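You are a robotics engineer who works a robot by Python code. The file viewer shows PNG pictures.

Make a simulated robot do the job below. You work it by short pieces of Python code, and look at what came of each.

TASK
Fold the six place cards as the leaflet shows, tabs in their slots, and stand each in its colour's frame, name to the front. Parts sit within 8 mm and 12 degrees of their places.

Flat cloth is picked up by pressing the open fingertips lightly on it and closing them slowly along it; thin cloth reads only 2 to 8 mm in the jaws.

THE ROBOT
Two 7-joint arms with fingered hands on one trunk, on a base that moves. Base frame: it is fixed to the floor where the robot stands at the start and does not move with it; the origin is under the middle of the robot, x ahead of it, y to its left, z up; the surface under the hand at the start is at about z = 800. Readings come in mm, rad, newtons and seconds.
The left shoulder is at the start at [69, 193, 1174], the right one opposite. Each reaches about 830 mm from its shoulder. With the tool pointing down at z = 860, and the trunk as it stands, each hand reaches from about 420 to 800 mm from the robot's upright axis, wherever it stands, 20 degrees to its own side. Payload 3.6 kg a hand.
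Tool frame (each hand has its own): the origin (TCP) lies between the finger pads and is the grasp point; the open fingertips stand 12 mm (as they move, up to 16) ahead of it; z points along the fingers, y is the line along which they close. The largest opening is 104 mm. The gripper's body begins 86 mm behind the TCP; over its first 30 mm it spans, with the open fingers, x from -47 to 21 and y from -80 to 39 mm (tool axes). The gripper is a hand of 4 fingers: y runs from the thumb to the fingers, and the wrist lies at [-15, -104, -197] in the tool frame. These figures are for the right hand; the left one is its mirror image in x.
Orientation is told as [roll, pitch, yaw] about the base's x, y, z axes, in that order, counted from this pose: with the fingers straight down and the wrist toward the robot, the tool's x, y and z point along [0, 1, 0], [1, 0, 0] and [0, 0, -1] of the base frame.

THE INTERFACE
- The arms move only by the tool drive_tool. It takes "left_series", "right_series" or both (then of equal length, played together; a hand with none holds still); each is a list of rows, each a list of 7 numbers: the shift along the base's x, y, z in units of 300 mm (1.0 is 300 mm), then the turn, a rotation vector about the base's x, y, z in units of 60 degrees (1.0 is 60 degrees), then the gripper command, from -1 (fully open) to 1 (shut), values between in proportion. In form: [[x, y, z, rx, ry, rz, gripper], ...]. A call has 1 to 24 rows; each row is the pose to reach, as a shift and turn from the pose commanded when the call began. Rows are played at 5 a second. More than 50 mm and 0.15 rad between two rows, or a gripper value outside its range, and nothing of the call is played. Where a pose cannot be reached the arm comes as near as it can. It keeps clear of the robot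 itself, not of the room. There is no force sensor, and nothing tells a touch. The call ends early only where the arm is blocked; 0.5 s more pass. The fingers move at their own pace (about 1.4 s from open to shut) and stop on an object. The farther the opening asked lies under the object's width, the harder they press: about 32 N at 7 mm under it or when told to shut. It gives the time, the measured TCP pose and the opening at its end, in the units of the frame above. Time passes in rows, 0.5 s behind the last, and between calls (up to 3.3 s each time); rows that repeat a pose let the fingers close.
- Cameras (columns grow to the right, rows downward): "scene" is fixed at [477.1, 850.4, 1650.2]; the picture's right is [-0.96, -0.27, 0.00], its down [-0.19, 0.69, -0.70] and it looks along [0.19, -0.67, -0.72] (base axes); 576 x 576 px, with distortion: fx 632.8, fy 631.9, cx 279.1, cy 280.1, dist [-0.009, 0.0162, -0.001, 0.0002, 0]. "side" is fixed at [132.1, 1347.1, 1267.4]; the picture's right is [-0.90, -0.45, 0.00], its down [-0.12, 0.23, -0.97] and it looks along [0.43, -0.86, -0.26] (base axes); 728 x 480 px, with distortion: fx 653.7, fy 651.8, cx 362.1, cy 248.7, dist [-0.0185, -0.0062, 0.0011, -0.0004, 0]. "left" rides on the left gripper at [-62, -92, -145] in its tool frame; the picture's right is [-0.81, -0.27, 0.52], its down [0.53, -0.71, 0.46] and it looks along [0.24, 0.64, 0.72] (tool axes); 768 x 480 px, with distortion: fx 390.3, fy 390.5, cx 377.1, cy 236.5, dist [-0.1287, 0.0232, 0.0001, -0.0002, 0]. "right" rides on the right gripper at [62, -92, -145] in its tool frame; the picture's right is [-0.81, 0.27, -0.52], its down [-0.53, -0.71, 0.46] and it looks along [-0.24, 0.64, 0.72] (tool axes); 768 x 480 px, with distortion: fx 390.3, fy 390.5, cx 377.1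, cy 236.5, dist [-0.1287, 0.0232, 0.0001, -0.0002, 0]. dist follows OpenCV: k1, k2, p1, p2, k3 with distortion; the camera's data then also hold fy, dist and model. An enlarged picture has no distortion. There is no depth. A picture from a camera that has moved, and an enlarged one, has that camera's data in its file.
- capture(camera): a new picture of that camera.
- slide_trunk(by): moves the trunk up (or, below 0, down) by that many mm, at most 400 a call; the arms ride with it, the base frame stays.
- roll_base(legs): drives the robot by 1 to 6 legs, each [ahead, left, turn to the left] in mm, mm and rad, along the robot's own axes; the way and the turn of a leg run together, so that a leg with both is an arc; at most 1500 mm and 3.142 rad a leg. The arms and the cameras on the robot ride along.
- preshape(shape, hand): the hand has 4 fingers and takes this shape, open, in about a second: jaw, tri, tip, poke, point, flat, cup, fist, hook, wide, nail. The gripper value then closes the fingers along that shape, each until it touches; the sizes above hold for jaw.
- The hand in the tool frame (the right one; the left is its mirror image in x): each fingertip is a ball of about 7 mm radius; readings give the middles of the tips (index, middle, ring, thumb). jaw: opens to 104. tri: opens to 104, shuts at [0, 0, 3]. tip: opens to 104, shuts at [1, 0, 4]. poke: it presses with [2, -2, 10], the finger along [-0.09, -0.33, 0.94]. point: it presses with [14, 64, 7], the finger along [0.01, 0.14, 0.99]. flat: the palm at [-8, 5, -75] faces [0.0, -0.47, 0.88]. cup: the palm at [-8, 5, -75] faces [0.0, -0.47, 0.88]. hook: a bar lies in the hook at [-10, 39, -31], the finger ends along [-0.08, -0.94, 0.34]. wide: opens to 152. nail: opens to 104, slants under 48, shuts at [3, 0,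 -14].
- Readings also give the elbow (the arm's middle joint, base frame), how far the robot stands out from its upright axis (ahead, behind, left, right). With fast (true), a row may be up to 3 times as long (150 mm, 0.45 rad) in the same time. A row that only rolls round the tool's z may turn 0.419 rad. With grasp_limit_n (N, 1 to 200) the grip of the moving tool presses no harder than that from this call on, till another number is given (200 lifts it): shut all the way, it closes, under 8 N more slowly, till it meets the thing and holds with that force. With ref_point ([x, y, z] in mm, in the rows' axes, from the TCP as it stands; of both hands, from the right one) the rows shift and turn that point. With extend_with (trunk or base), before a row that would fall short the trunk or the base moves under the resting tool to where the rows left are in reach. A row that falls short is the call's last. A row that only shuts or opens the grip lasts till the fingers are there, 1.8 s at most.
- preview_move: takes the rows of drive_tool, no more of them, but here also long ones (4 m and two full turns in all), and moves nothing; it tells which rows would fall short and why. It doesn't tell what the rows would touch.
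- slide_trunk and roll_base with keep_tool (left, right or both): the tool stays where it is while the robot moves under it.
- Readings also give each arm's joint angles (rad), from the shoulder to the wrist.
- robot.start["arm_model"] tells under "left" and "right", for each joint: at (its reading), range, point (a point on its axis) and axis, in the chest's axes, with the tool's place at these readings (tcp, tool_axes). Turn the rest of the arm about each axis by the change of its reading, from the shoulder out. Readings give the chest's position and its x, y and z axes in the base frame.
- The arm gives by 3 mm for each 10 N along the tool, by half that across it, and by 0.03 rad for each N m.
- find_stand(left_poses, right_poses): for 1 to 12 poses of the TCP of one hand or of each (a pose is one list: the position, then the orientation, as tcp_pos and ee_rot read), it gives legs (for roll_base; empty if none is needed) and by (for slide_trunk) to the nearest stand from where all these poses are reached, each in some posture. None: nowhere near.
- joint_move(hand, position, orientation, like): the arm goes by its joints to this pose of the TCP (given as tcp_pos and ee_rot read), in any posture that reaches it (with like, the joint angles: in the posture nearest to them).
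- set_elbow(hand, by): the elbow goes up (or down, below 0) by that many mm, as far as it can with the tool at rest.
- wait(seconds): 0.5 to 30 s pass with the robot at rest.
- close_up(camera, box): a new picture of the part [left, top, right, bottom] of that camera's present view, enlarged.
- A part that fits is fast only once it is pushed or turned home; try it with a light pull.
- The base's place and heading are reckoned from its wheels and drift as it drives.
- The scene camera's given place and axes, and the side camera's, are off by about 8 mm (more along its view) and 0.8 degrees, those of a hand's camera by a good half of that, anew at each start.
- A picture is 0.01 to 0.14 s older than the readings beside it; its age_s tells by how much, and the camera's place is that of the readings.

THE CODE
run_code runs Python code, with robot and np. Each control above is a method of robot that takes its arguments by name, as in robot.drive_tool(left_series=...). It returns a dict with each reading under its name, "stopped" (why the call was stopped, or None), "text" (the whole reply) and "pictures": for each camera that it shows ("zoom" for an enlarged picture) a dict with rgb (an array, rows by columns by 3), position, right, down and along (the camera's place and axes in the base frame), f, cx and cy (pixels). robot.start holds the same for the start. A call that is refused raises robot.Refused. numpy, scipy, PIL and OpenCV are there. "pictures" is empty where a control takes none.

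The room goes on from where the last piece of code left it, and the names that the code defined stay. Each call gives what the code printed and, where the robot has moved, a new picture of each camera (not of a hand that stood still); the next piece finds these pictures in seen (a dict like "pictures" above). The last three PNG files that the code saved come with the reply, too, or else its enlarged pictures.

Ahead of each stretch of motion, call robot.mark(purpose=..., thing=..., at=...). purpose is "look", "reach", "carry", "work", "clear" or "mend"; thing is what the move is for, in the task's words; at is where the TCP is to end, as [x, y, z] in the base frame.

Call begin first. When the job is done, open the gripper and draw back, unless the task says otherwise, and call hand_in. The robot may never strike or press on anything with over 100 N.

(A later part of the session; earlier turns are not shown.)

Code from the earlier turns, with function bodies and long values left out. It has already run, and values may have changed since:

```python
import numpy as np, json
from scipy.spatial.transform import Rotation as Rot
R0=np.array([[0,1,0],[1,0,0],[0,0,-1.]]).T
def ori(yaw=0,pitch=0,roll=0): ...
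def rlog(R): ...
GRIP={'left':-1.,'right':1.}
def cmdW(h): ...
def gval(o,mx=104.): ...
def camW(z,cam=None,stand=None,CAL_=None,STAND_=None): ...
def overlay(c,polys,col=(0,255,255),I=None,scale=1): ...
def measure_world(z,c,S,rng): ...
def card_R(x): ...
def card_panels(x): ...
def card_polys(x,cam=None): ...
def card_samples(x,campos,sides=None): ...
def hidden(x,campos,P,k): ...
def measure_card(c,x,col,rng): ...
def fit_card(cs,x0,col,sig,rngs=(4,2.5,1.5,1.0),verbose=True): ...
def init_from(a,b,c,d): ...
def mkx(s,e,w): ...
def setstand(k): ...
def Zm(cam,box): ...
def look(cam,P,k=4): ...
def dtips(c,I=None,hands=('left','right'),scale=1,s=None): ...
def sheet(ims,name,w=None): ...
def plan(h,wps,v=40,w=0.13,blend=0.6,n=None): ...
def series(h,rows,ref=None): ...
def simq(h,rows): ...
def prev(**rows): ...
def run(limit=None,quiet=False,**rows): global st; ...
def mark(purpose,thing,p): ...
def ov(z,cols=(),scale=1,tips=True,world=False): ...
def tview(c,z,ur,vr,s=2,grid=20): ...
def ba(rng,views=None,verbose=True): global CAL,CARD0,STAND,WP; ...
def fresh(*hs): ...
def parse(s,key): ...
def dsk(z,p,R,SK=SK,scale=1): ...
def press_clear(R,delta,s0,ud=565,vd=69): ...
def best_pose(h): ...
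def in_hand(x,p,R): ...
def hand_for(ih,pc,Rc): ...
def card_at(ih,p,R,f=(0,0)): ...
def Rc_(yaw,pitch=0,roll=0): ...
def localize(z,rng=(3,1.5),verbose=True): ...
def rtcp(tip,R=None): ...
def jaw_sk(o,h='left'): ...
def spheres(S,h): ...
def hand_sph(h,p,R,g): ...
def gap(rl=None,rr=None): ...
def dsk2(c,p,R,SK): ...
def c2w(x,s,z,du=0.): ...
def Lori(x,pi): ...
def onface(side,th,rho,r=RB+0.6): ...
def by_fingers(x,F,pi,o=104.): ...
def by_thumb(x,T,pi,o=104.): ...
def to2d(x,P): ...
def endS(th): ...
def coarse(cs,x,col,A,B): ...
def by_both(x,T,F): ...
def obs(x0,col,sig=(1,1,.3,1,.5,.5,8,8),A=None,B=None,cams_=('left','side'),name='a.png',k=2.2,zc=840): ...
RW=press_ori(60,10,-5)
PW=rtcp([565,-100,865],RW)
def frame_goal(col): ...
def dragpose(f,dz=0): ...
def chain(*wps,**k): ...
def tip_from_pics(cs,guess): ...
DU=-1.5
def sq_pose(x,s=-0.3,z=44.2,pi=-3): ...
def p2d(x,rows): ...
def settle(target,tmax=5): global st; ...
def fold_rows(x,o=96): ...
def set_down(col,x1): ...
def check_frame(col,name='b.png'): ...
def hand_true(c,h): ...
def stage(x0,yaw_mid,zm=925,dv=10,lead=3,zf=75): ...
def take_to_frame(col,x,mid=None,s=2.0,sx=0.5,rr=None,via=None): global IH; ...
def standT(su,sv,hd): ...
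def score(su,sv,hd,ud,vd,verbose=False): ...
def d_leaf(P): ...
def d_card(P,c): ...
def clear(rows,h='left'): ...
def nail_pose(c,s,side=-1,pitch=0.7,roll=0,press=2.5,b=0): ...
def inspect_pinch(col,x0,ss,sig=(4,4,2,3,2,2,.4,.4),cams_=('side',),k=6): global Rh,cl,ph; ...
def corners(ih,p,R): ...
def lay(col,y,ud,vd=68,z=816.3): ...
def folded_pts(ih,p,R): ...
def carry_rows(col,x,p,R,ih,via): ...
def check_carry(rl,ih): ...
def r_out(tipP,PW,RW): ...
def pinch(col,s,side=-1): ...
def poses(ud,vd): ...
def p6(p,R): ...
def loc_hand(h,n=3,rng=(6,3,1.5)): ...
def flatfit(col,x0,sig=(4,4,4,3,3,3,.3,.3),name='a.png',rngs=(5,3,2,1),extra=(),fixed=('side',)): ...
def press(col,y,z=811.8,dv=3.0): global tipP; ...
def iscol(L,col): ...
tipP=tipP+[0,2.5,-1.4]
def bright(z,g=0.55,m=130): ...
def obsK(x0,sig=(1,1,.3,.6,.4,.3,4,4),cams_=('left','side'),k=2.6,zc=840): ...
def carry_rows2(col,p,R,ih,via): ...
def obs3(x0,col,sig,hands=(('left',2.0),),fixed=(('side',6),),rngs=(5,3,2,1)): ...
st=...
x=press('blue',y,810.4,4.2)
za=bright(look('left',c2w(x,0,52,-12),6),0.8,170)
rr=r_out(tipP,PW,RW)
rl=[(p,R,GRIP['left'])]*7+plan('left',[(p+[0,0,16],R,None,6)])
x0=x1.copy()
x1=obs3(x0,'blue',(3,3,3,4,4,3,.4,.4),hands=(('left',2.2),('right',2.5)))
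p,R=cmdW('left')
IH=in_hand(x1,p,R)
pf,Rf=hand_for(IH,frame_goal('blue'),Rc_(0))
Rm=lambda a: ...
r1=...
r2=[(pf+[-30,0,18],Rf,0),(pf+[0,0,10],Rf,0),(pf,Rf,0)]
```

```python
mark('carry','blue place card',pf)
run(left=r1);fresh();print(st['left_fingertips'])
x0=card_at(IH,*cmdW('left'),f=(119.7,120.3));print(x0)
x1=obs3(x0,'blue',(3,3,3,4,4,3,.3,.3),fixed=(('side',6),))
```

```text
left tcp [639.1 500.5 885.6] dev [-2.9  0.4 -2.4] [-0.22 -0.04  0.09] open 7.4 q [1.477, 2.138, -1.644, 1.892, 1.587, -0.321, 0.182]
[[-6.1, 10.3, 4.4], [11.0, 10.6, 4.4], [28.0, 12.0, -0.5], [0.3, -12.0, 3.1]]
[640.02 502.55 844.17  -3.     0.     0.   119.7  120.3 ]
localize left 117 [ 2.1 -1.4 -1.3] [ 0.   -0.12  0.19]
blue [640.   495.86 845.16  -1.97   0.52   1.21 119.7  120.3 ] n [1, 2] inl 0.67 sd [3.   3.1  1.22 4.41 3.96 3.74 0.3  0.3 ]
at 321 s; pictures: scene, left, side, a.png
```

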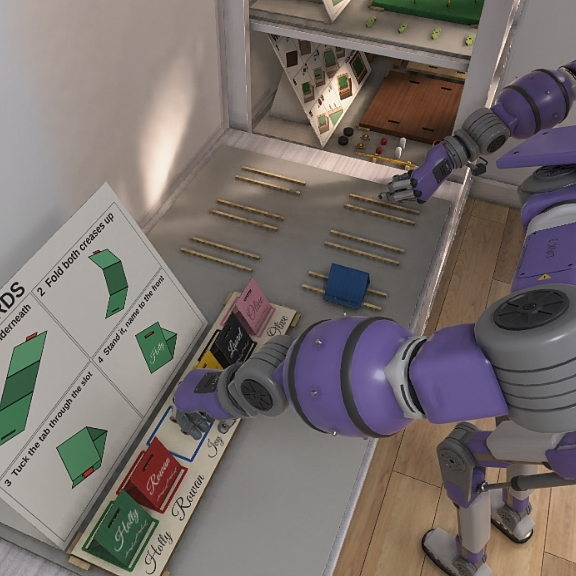

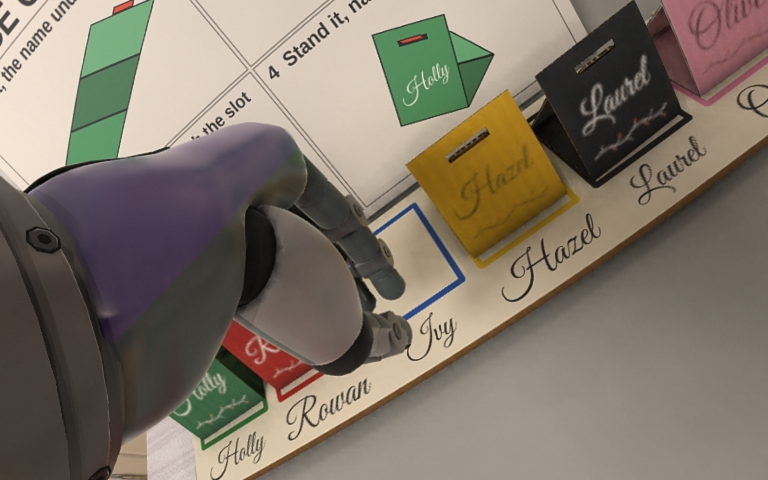

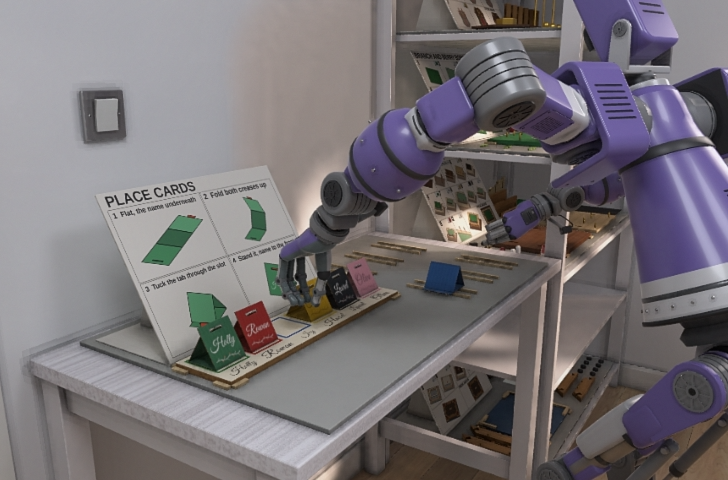

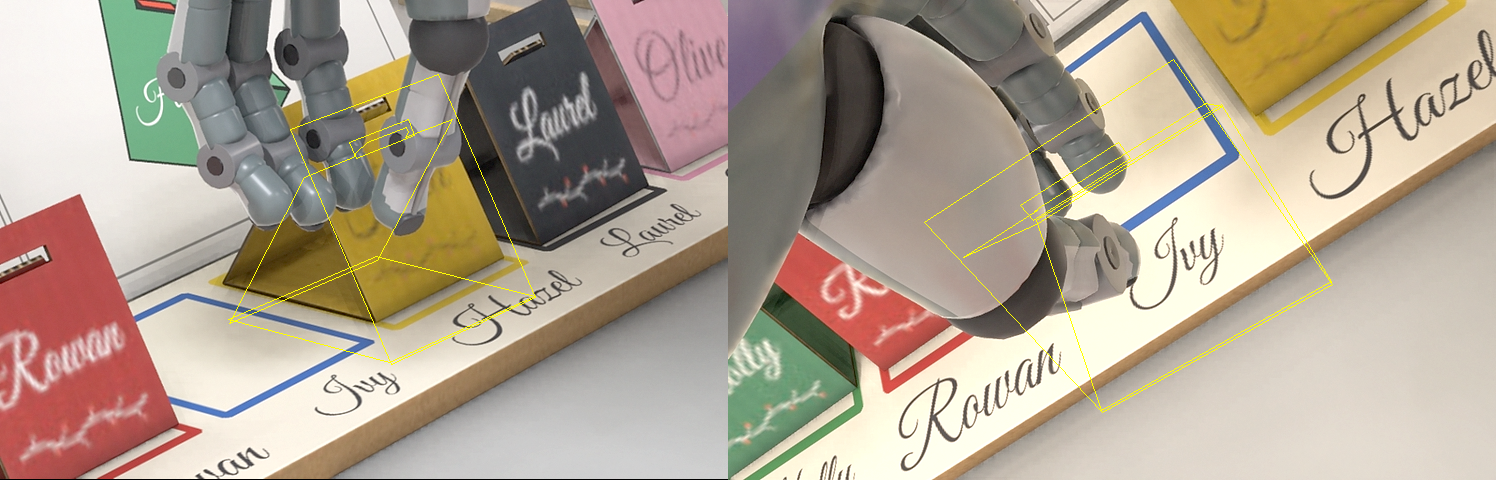

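```python
P0=np.array([570,125,840.])
zs=[look('side',P0,8),look('scene',P0,7),look('right',P0,3)]
sheet([bright(z,0.8,170) for z in zs[:2]],'a.png');sheet([bright(zs[2],0.7,130),bright(look('right',P0,6),0.7,130)],'b.png')
```

```text
at 321 s; pictures: a.png, b.png
```

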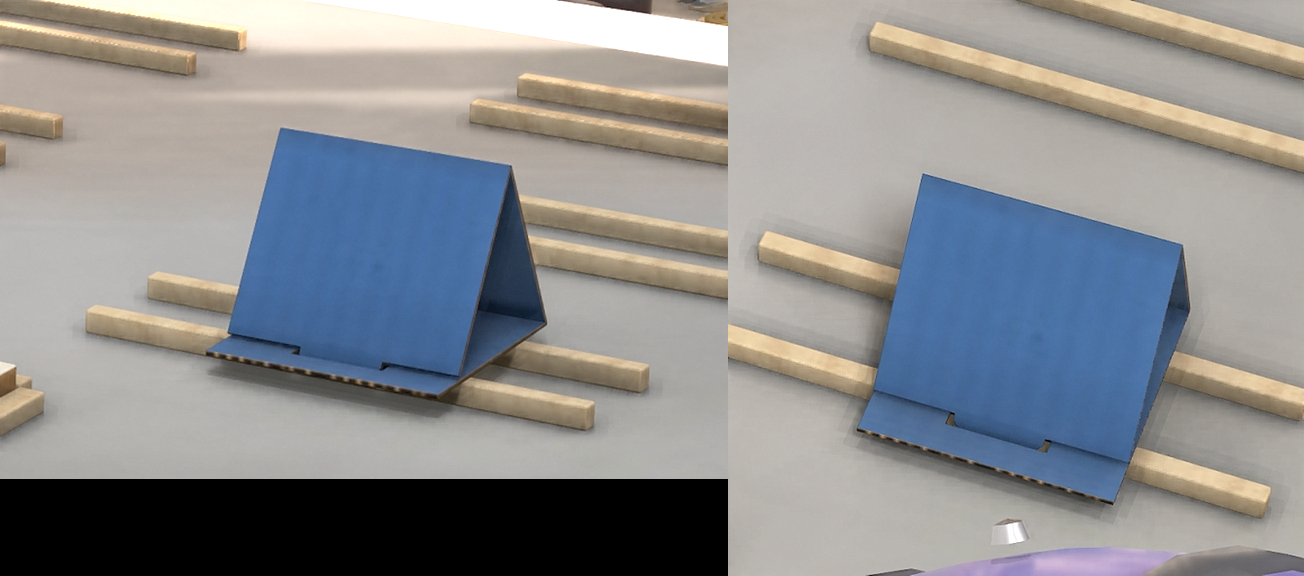

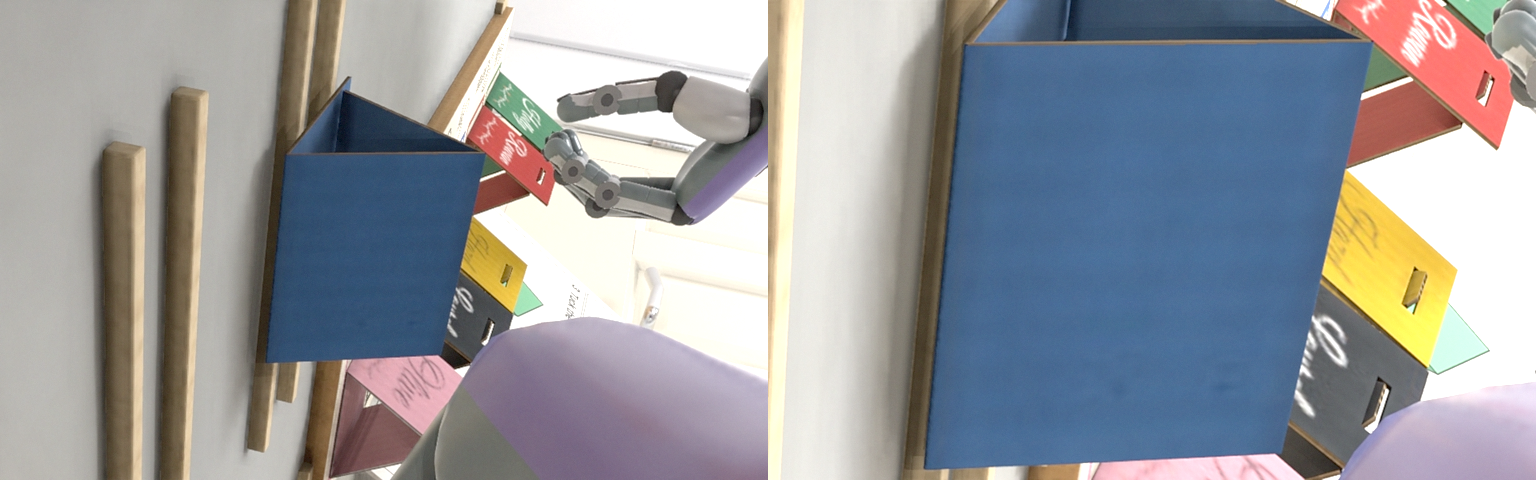

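```python
cs=[camW(z) for z in zs[:2]];c=camW(zs[2]);l=localize(Zm('right',[0,0,768,480]))
for kk in('position','right','down','along'): c[kk]=l[kk]
cs.append(c)
for v0 in(108,113):
    xt=fit_card(cs,np.r_[566,v0,841.6,-90,-120,0,119.7,120.3],'blue',(6,6,2,5,2,2,.6,.6),rngs=(8,5,3,2,1))
sheet([overlay(bright(c,0.7,160),card_polys(xt,c),(255,255,0)) for c in cs],'a.png',2000)
Rk=card_R(xt)
for nm_,q in(('slot crease',[-30,0,0]),('tab crease',[30,0,0]),('apex',[0,0,52]),('top',[5.7,0,62.5]),('com',[-0.5,0,20])): print(nm_,(xt[:3]+Rk@q).round(1))
```

```text
localize right 216 [-1.2 -1.7  1.7] [-0.02  0.04  0.03]
blue [ 564.99  107.86  842.21  -89.55 -119.94   -0.15  119.63  120.25] n [62, 65, 43] inl 0.76 sd [0.07 0.17 0.18 0.4  0.28 0.34 0.17 0.38]
blue [ 564.99  107.86  842.22  -89.55 -119.95   -0.15  119.63  120.25] n [62, 65, 43] inl 0.76 sd [0.07 0.17 0.18 0.4  0.28 0.34 0.17 0.38]
slot crease [565.1  92.9 816.2]
tab crease [564.9 122.8 868.2]
apex [564.8 152.9 816.3]
top [564.7 164.9 816. ]
com [564.9 124.9 831.8]
at 321 s; pictures: a.png
```

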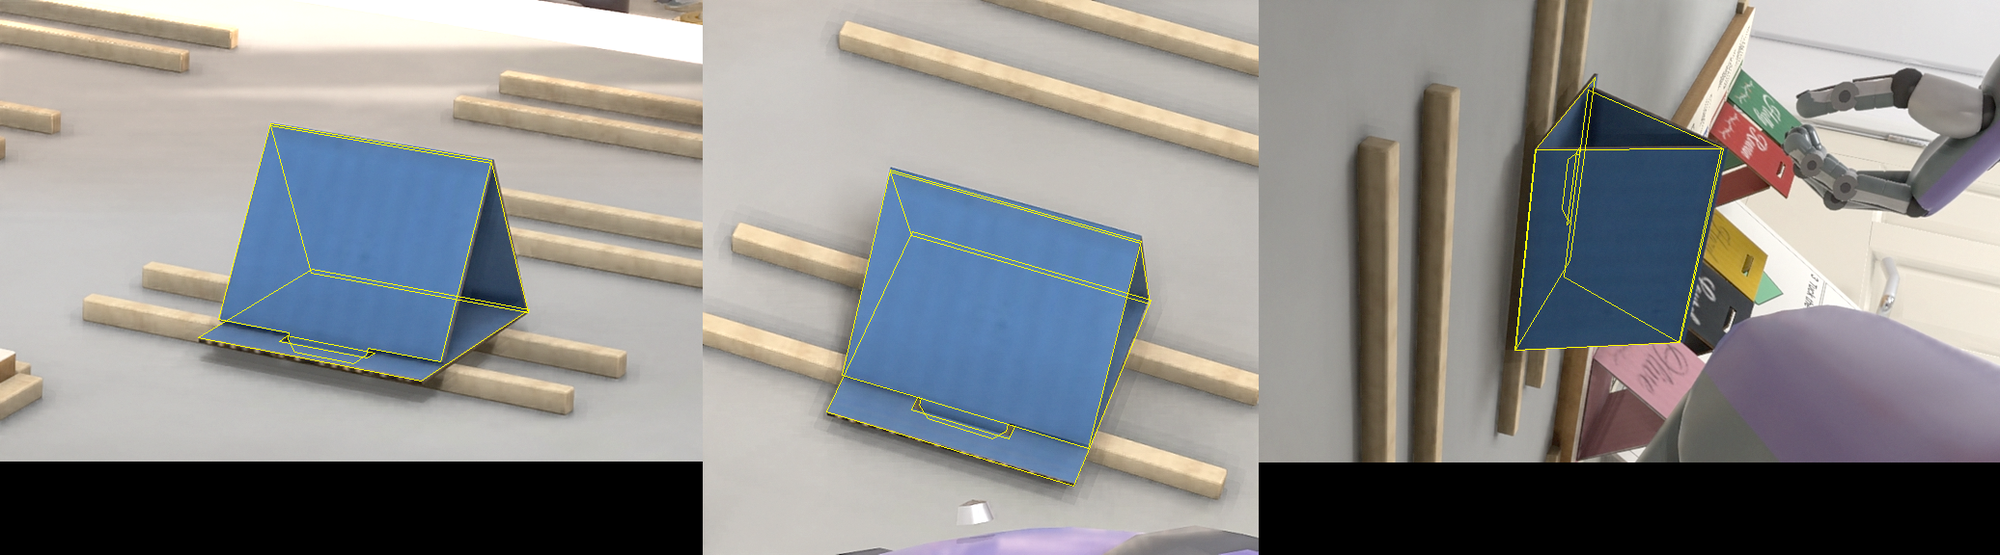

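```python
E=np.array([105.3,815.0]);C0_=np.array([92.9,815.6])
def rot2(a): a=np.radians(a);return np.array([[np.cos(a),-np.sin(a)],[np.sin(a),np.cos(a)]])
TH1=np.degrees(np.arcsin(7/12.4))
def card2(th,q):
    """q: (along slot panel, normal inward) from the slot crease -> (v,z) when rolled by th"""
    if th<=TH1: return E+rot2(th)@(C0_-E+q)
    return E+rot2(TH1)@(C0_-E)+rot2(th)@np.array(q,float)
def poly2(th): return np.array([card2(th,q) for q in([72,0],[0,0],[30,52],[60,0])])
def finger_pose(F,pi,o=70):
    R=ori(-89.6,pi);return np.array([562.5+1.5,F[0]+0.7,F[1]+0.8])-R@[0,7+o/2,4.0],R,gval(o)
def F_at(th,re,t=19):
    n=np.array([np.cos(np.radians(30)),.5]);tt=np.array([-.5,np.cos(np.radians(30))]);return card2(th,n*(52.6+re)+tt*t)
O_=card2(60,[0,0]);print(O_)
seq=[(0,12.5,5),(0,8.3,5),(7,8.3,4),(15,8.6,2),(24,9,-1),(33,9.3,-4),(42,9.6,-7),(51,9.8,-11),(60,10,-15),(67,10,-19),(73,10.3,-23)]
rows=[finger_pose(F_at(th,re),pi) for th,re,pi in seq]
for al,r,pi in((125,67,-27),(129,68.3,-29),(131,69,-30)):
    rows.append(finger_pose(O_+r*np.array([np.cos(np.radians(al)),np.sin(np.radians(al))]),pi))
def d2(P,poly):
    dd=[]
    for a,b in zip(poly,poly[1:]):
        t=np.clip(((P-a)@(b-a))/((b-a)@(b-a)),0,1);dd.append(np.linalg.norm(P-a-t[:,None]*(b-a),axis=1))
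    return np.min(dd,0)
import matplotlib;matplotlib.use('Agg');import matplotlib.pyplot as plt
fig,axs_=plt.subplots(2,4,figsize=(18,9))
for ax_,(i,th) in zip(axs_.flat,((1,0),(4,24),(6,42),(8,60),(9,67),(9,100),(11,116),(13,120))):
    P,rad=hand_sph('left',*rows[i]);ax_.plot(*poly2(th).T,'b');ax_.set_aspect('equal');ax_.set_xlim(240,-20);ax_.set_ylim(800,960);ax_.axhline(808,c='k');ax_.set_title(str(th))
    for q,r in zip(P,rad): ax_.add_patch(plt.Circle(q[1:],r,fill=False,color='g'))
    for v_ in(144.5,108.5,19.4,-16.5): ax_.add_patch(plt.Rectangle((v_-3.3,808),6.6,7,color='y'))
plt.tight_layout();plt.savefig('a.png',dpi=90)
print(gap(rows),np.min(clear(rows),0))
```

```text
[ 94.73 808.5 ]
Traceback (most recent call last):
  File "code177", line 23, in <module>
    import matplotlib;matplotlib.use('Agg');import matplotlib.pyplot as plt
    ^^^^^^^^^^^^^^^^^
ModuleNotFoundError: No module named 'matplotlib'
at 321 s; pictures: none, as the robot has not moved
```

```python
print(E,C0_,TH1,O_,DU)
print(gap(rows),clear(rows))
for r in rows:
    F=r[0]+r[1]@[0,7+35,4.0]; T=r[0]+r[1]@[0,-8-35,3.0]
    print(F.round(1),T.round(1),r[1][:,2].round(2), r[1][:,1].round(2))
```

```text
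[105.3 815. ] [ 92.9 815.6] 34.36869719119903 [ 94.73 808.5 ] -1.5
[188, 185, 178, 170, 160, 150, 138, 126, 113, 103, 94, 83, 75, 72] [(205, 108), (206, 107), (209, 109), (213, 112), (218, 116), (223, 120), (229, 126), (236, 132), (243, 138), (249, 144), (255, 149), (261, 155), (264, 158), (266, 160)]
[564.  140.5 865.4] [563.4 225.2 859. ] [ 0.   -0.09 -1.  ] [ 0.01 -1.    0.09]
[564.  136.8 863.3] [563.4 221.6 856.9] [ 0.   -0.09 -1.  ] [ 0.01 -1.    0.09]
[564.  130.8 866.7] [563.4 215.7 861.8] [ 0.   -0.07 -1.  ] [ 0.01 -1.    0.07]
[564.  123.7 869.9] [563.4 208.7 867.9] [ 0.   -0.03 -1.  ] [ 0.01 -1.    0.03]
[564.  115.3 872.3] [563.4 200.2 874.8] [-0.    0.02 -1.  ] [ 0.01 -1.   -0.02]
[564.  106.4 873.3] [563.4 191.2 880.3] [-0.    0.07 -1.  ] [ 0.01 -1.   -0.07]
[564.   96.6 874.3] [563.4 180.8 885.7] [-0.    0.12 -0.99] [ 0.01 -0.99 -0.12]
[564.   86.4 873.9] [563.4 169.7 891.1] [-0.    0.19 -0.98] [ 0.01 -0.98 -0.19]
[564.   76.4 871.9] [563.4 158.3 894.9] [-0.    0.26 -0.97] [ 0.01 -0.97 -0.26]
[564.   68.9 869.1] [563.4 149.  897.7] [-0.    0.33 -0.95] [ 0.01 -0.95 -0.33]
[564.   62.8 866.3] [563.5 140.6 900.4] [-0.    0.39 -0.92] [ 0.01 -0.92 -0.39]
[564.   57.  864.2] [563.5 132.3 903.7] [-0.    0.45 -0.89] [ 0.01 -0.89 -0.45]
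[564.   52.4 862.4] [563.5 126.3 904.5] [-0.    0.48 -0.87] [ 0.01 -0.87 -0.48]
[564.   50.2 861.4] [563.5 123.3 904.7] [-0.    0.5  -0.87] [ 0.01 -0.87 -0.5 ]
at 321 s; pictures: none, as the robot has not moved
```

```python
from PIL import Image,ImageDraw
def draw_roll(items,name='p.png'):
    ims=[]
    for r,th in items:
        im=Image.new('RGB',(660,520),'white');d=ImageDraw.Draw(im);T=lambda v,z:(660-(v-20)*3,520-(z-800)*3)
        d.line([T(0,808),T(240,808)],fill='black')
        for v in(144.5,108.5,19.4): d.rectangle([T(v+3.2,815),T(v-3.2,808)],outline='brown')
        P,rad=hand_sph('left',*r)
        for p,q in zip(P,rad):
            x,y=T(p[1],p[2]);d.ellipse([x-3*q,y-3*q,x+3*q,y+3*q],outline='gray')
        d.line([T(*q) for q in poly2(th)],fill='blue',width=2);ims.append(np.array(im))
    Image.fromarray(np.vstack([np.hstack(ims[:3]),np.hstack(ims[3:])])).save(name)
draw_roll([(rows[0],0),(rows[2],8),(rows[4],30),(rows[6],50),(rows[9],88),(rows[13],120)])
R_a=rows[0][1]
app=plan('left',[((612,470,905),ori(-14,0),gval(14)),((592,340,918),ori(-50,2),gval(45)),((567,205,912),ori(-86,5),gval(70)),(rows[0][0]+[0,3,22],R_a,gval(70),25),(rows[0][0]+[0,1,3],R_a,gval(70),14)])
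print(len(app),clear(app),gap(app));prev(left=app);prev(left=app+rows)
```

```text
16 [(121, 51), (139, 66), (147, 70), (148, 70), (150, 72), (152, 72), (155, 74), (158, 78), (163, 83), (174, 89), (191, 96), (211, 110), (211, 120), (208, 115), (206, 110), (205, 109)] [490, 482, 472, 462, 434, 405, 376, 346, 315, 285, 255, 226, 205, 194, 190, 190]
sim left: err 0.0 margin (np.float64(0.26), 4) q [ 1.72  1.7  -1.71  2.21  1.95 -0.62 -0.97] elbow [ 416.  514. 1173.]
16 rows: every row is in reach | left fingertips at the last pose, as now bent (base frame): [[572.0, 115.0, 864.0], [589.0, 114.0, 864.0], [606.0, 112.0, 868.0], [580.0, 138.0, 863.0]]
sim left: err 0.0 margin (np.float64(0.23), 4) q [ 1.84  0.99 -1.55  2.16  1.38 -1.38  0.07] elbow [ 567.  365. 1134.]
30 rows: every row is in reach | left fingertips at the last pose, as now bent (base frame): [[562.0, 21.0, 876.0], [579.0, 19.0, 876.0], [596.0, 15.0, 878.0], [570.0, 39.0, 888.0]]
at 321 s; pictures: scene, side, p.png
```

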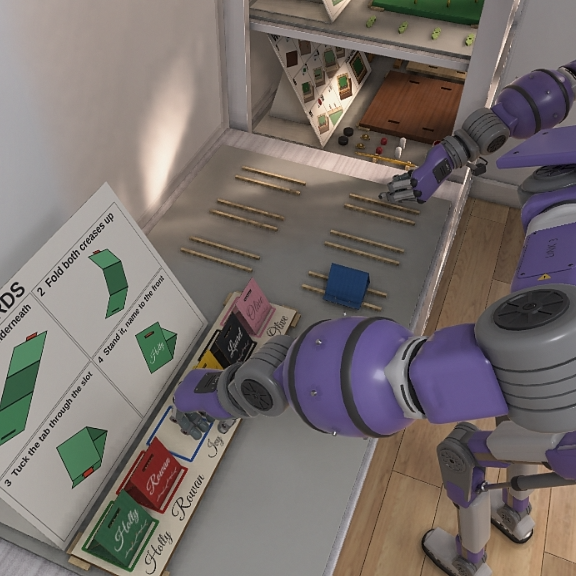

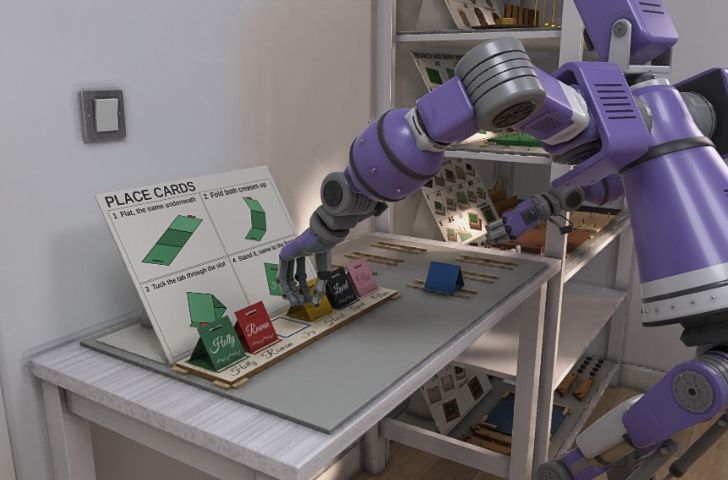

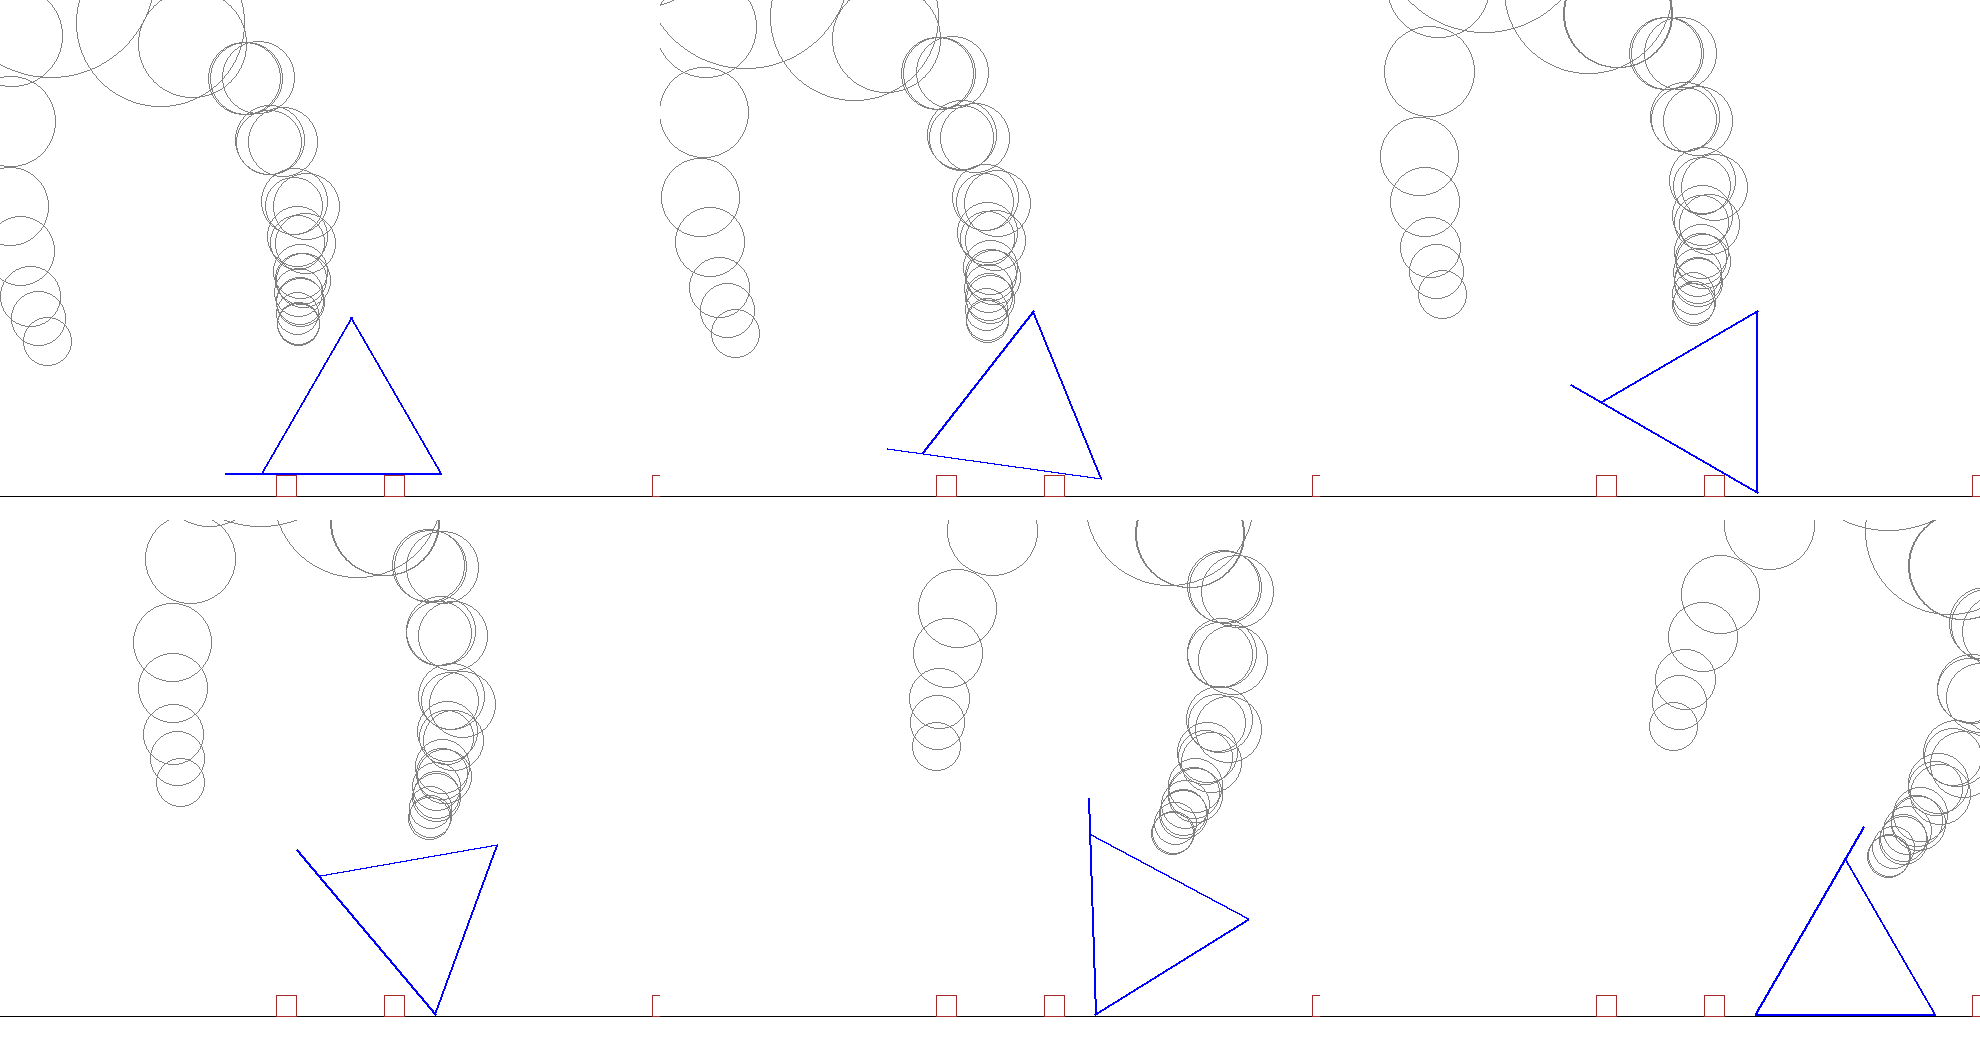

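```python
mark('mend','blue place card, tipped on the rails',rows[0][0])
run(left=app)
xt2=obs3(xt,'blue',(3,3,1,3,2,1,1,1),hands=(('left',1.6),('right',2.5)),fixed=(('side',6),))
print(hand_true('left') if False else '')
```

```text
left tcp [560.4 182.9 867.7] dev [-3.3 -0.8 -1. ] [0.13 0.12 0.28] open 70.4 q [1.702, 1.702, -1.689, 2.224, 1.939, -0.613, -0.948]
localize left 96 [ 1.2 -1.1 -0.6] [-0.24  0.03  0.18]
localize right 217 [-0.9 -1.6  1.7] [-0.02  0.05  0.04]
blue [ 565.02  107.87  842.4   -88.78 -119.77   -0.36  119.5   120.41] n [63, 59, 41] inl 0.81 sd [0.07 0.15 0.2  0.34 0.27 0.28 0.14 0.28]
at 324 s; pictures: scene, left, side, a.png
```

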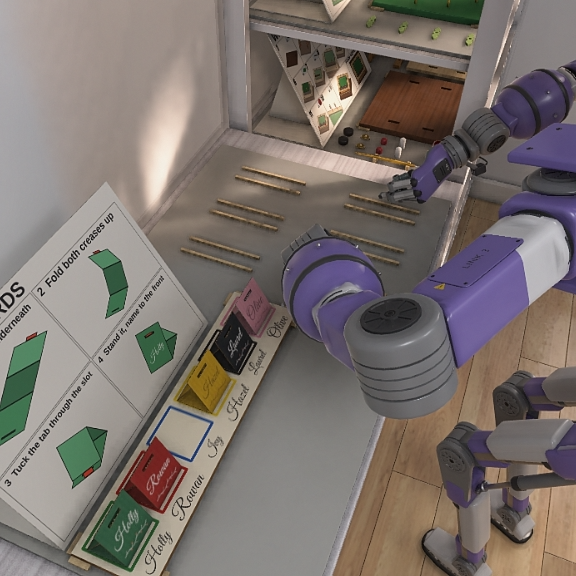

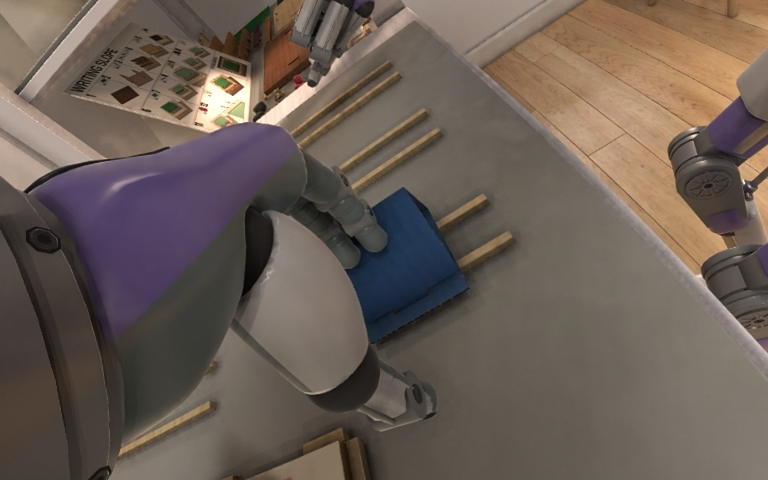

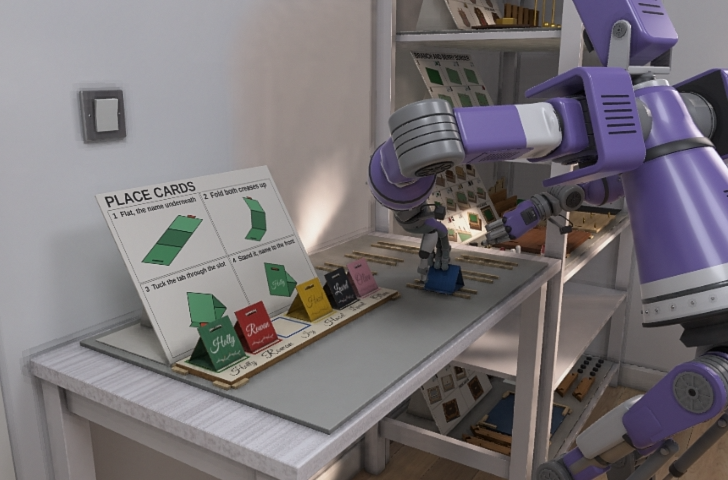

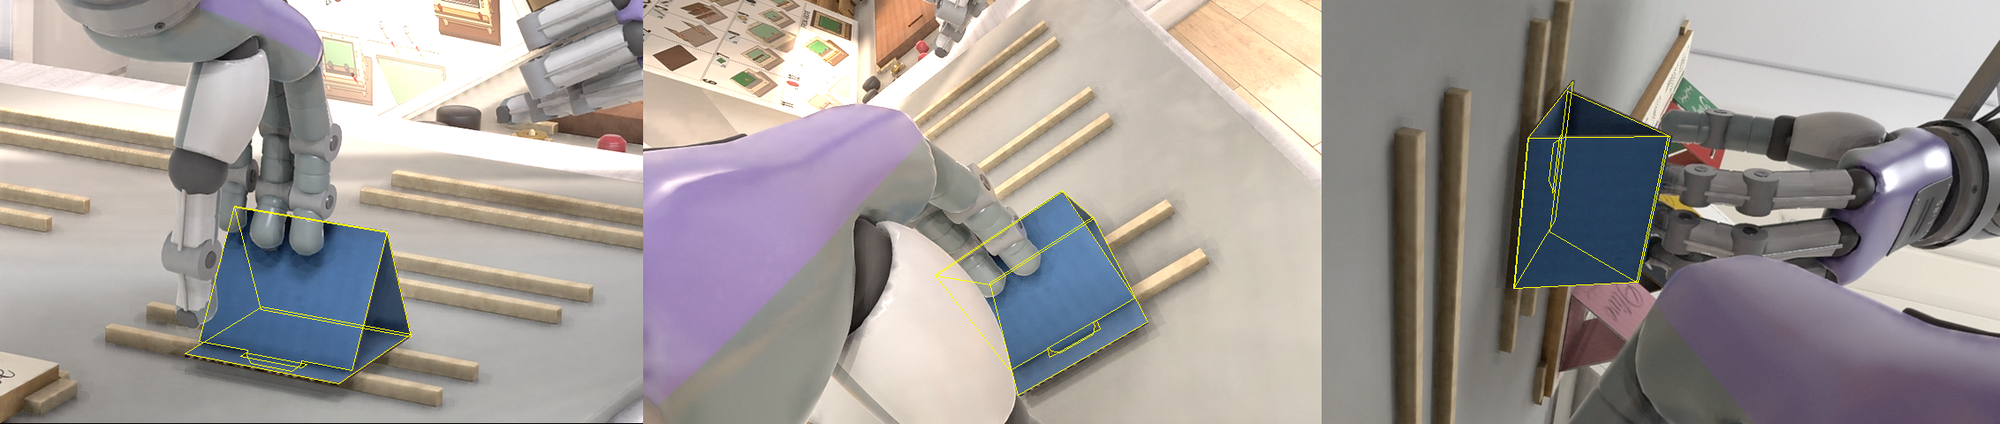

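```python
mark('mend','blue place card, roll it onto its base',rows[-1][0])
run(left=rows[:7])
def tipped(th,dv=0.,u=565.,yaw=-89.3):
    c=card2(th,np.array([15,26.]));return np.array([u,c[0]+dv,c[1],yaw,-120+th,0,119.6,120.3])
print(tipped(0))
zs=[look('side',[565,100,845],6),look('right',[565,100,845],2.2),look('left',[565,100,845],1.6)]
sheet([overlay(bright(camW(z),0.7,160),card_polys(tipped(50),camW(z)),(255,255,0)) for z in zs],'a.png',2000)
```

```text
left tcp [560.8 136.6 883.1] dev [-2.9 -1.1 -0.3] [ 0.34 -0.11  0.51] open 70.6 q [1.747, 1.48, -1.566, 2.307, 1.504, -0.867, -0.321]
[ 565.   107.9  841.6  -89.3 -120.     0.   119.6  120.3]
at 326 s; pictures: scene, left, side, a.png
```

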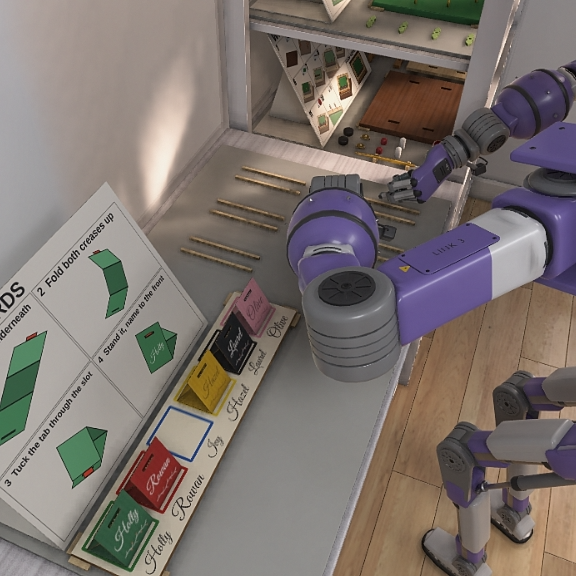

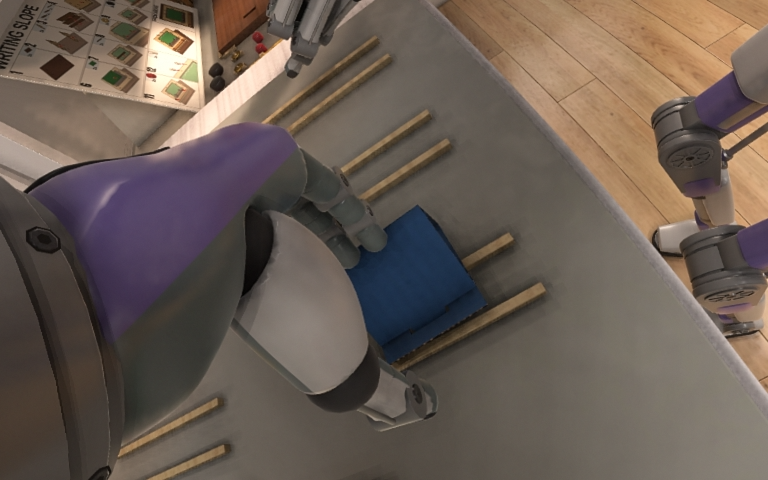

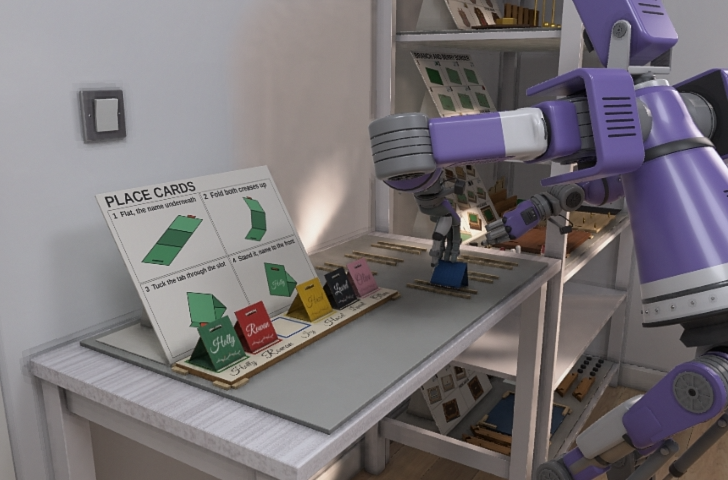

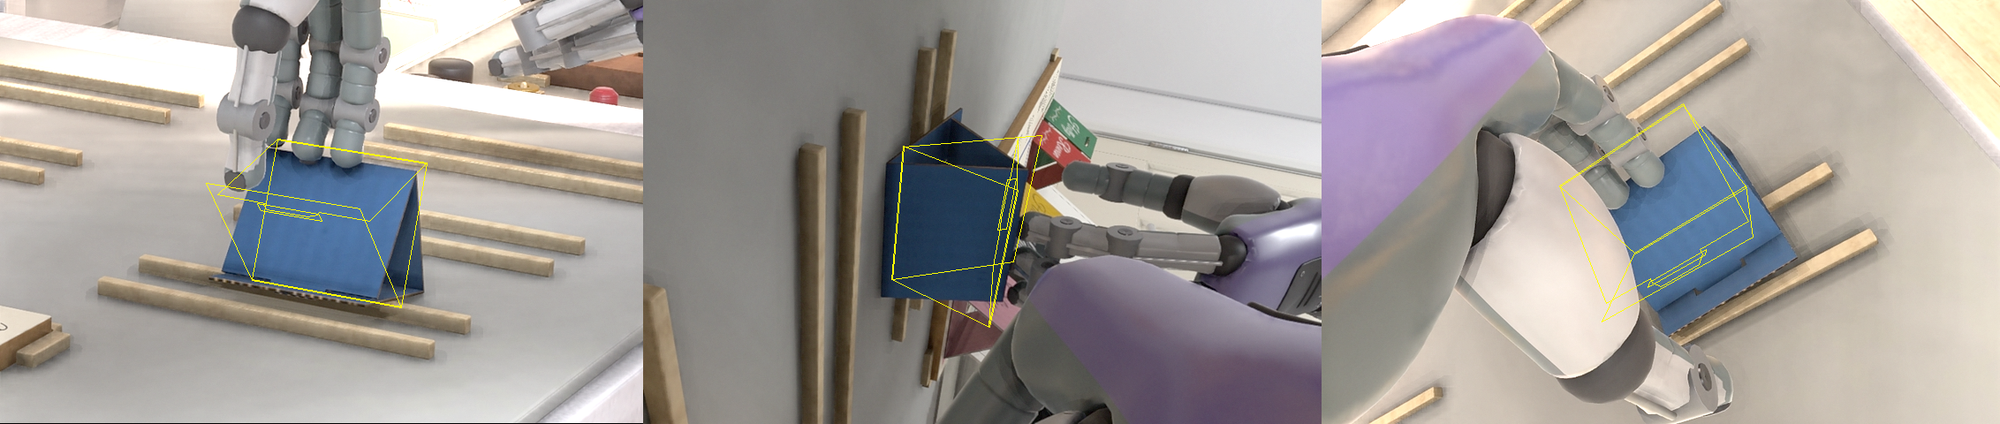

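```python
def pose2(vc,zc,th,u=565.,yaw=-89.3):
    c=np.array([vc,zc])+rot2(th)@np.array([15,26.]);return np.array([u,c[0],c[1],yaw,-120+th,0,119.6,120.3])
xt3=obs3(pose2(67,808.6,10.5,yaw=-85),'blue',(5,6,2,6,4,2,1,1),hands=(('left',1.6),('right',2.5)),fixed=(('side',6),),rngs=(12,8,5,3,2,1))
def corners(x):
    Rk=card_R(x);return {n:[(x[:3]+Rk@[s,b,z]).round(1) for b in(-34,34)] for n,(s,z) in dict(slotcrease=(-30,0),tabcrease=(30,0),top=(6,62.4)).items()}
print(corners(xt3));print(st['left_fingertips'])
```

```text
localize left 109 [ 1.7 -0.9 -0.1] [-0.23 -0.01  0.17]
localize right 217 [-1.  -1.6  1.6] [-0.04  0.05  0.04]
blue [ 563.75   83.33  837.92  -83.74 -107.6    -2.72  120.17  120.73] n [33, 58, 44] inl 0.81 sd [0.07 0.18 0.3  0.65 0.34 0.61 0.24 0.4 ]
{'slotcrease': [array([530.8,  72.1, 808.8]), array([598.7,  76.5, 809.8])], 'tabcrease': [array([528.8,  90.2, 866. ]), array([596.7,  94.5, 867. ])], 'top': [array([526.1, 142.3, 824.3]), array([593.9, 146.7, 825.3])]}
[[-6.3, 41.5, 4.2], [11.6, 41.4, 4.9], [27.1, 42.3, 1.1], [0.6, -42.6, 3.2]]
at 326 s; pictures: a.png
```

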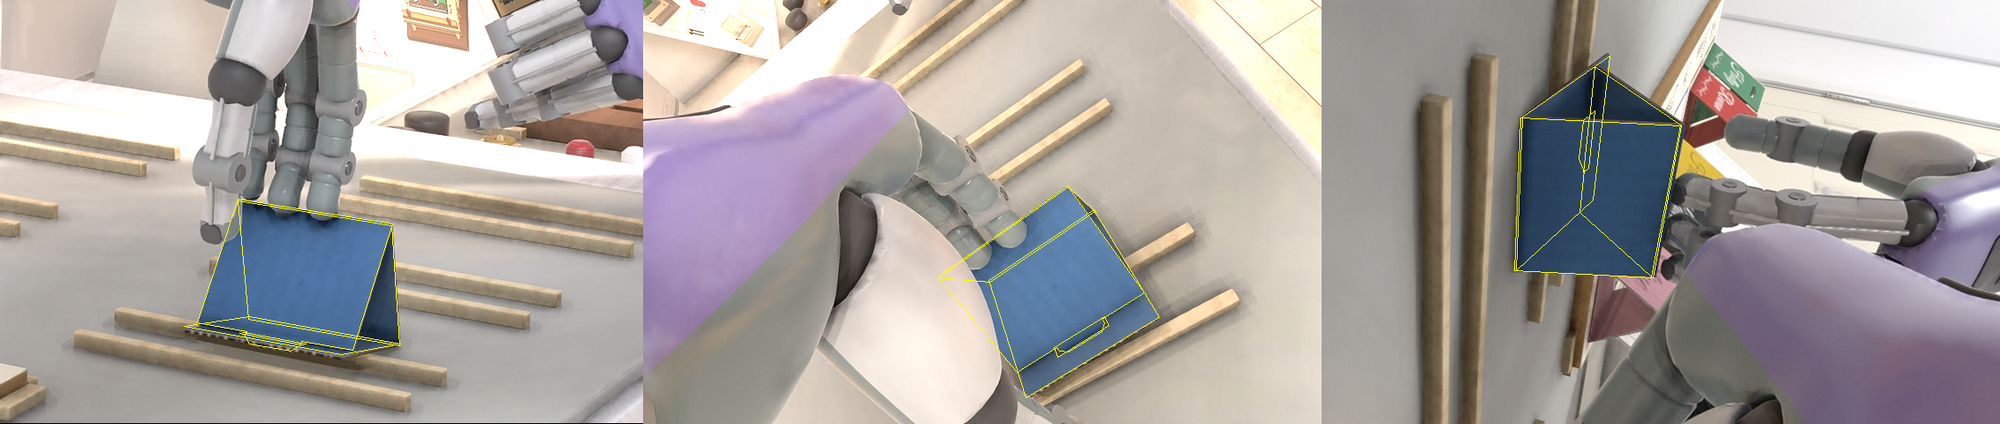

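```python
p0,R0_=cmdW('left');TIP=np.array([0,41.5,4.5]);F0=p0+R0_@TIP
pi0=-np.degrees(np.arcsin(R0_[1,2]));print(pi0,np.degrees(rlog(ori(-89.6,pi0)@R0_.T)))
e2=lambda a:np.array([0,np.cos(np.radians(a)),np.sin(np.radians(a))])
def drag(th,press,th0=12.4):
    d=th-th0;R=ori(-89.6+min(d,15)/15*2.5,pi0-0.45*d)
    F=F0+60*(e2(60+th)-e2(60+th0))+7.5*(e2(69+0.45*d)-e2(69))-press*e2(60+th)*[0,0,1]
    return F-R@TIP,R,gval(70)
r1=[drag(12.4,1.6),drag(14,1.9),drag(18,1.9),drag(23,1.9),drag(28,1.8),drag(33,1.7)]
for r in r1: print(r[0].round(1),(r[0]+r[1]@TIP).round(1))
run(left=r1)
zs=[look('side',[565,85,845],6),look('right',[565,85,845],2.2),look('left',[565,85,845],1.6)]
sheet([overlay(bright(camW(z),0.7,160),card_polys(pose2(74.3,808.8,33,563.7,-86),camW(z)),(255,255,0)) for z in zs],'a.png',2000)
```

```text
-6.999828561139134 [0. 0. 0.]
[563.7 137.8 881.9] [564.   97.1 872.4]
[563.5 136.  882.6] [564.   95.4 872.6]
[563.1 131.3 884.9] [564.   91.2 873.6]
[562.5 125.4 887.4] [564.   85.7 874.6]
[562.  119.3 889.6] [564.   80.2 875.1]
[562.  113.2 891.2] [564.   74.7 875.3]
left tcp [558.8 112.4 890. ] dev [-3.3 -0.8 -1.2] [0.   0.   0.31] open 70.9 q [1.827, 1.286, -1.581, 2.299, 1.386, -1.084, -0.037]
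at 328 s; pictures: scene, left, side, a.png
```

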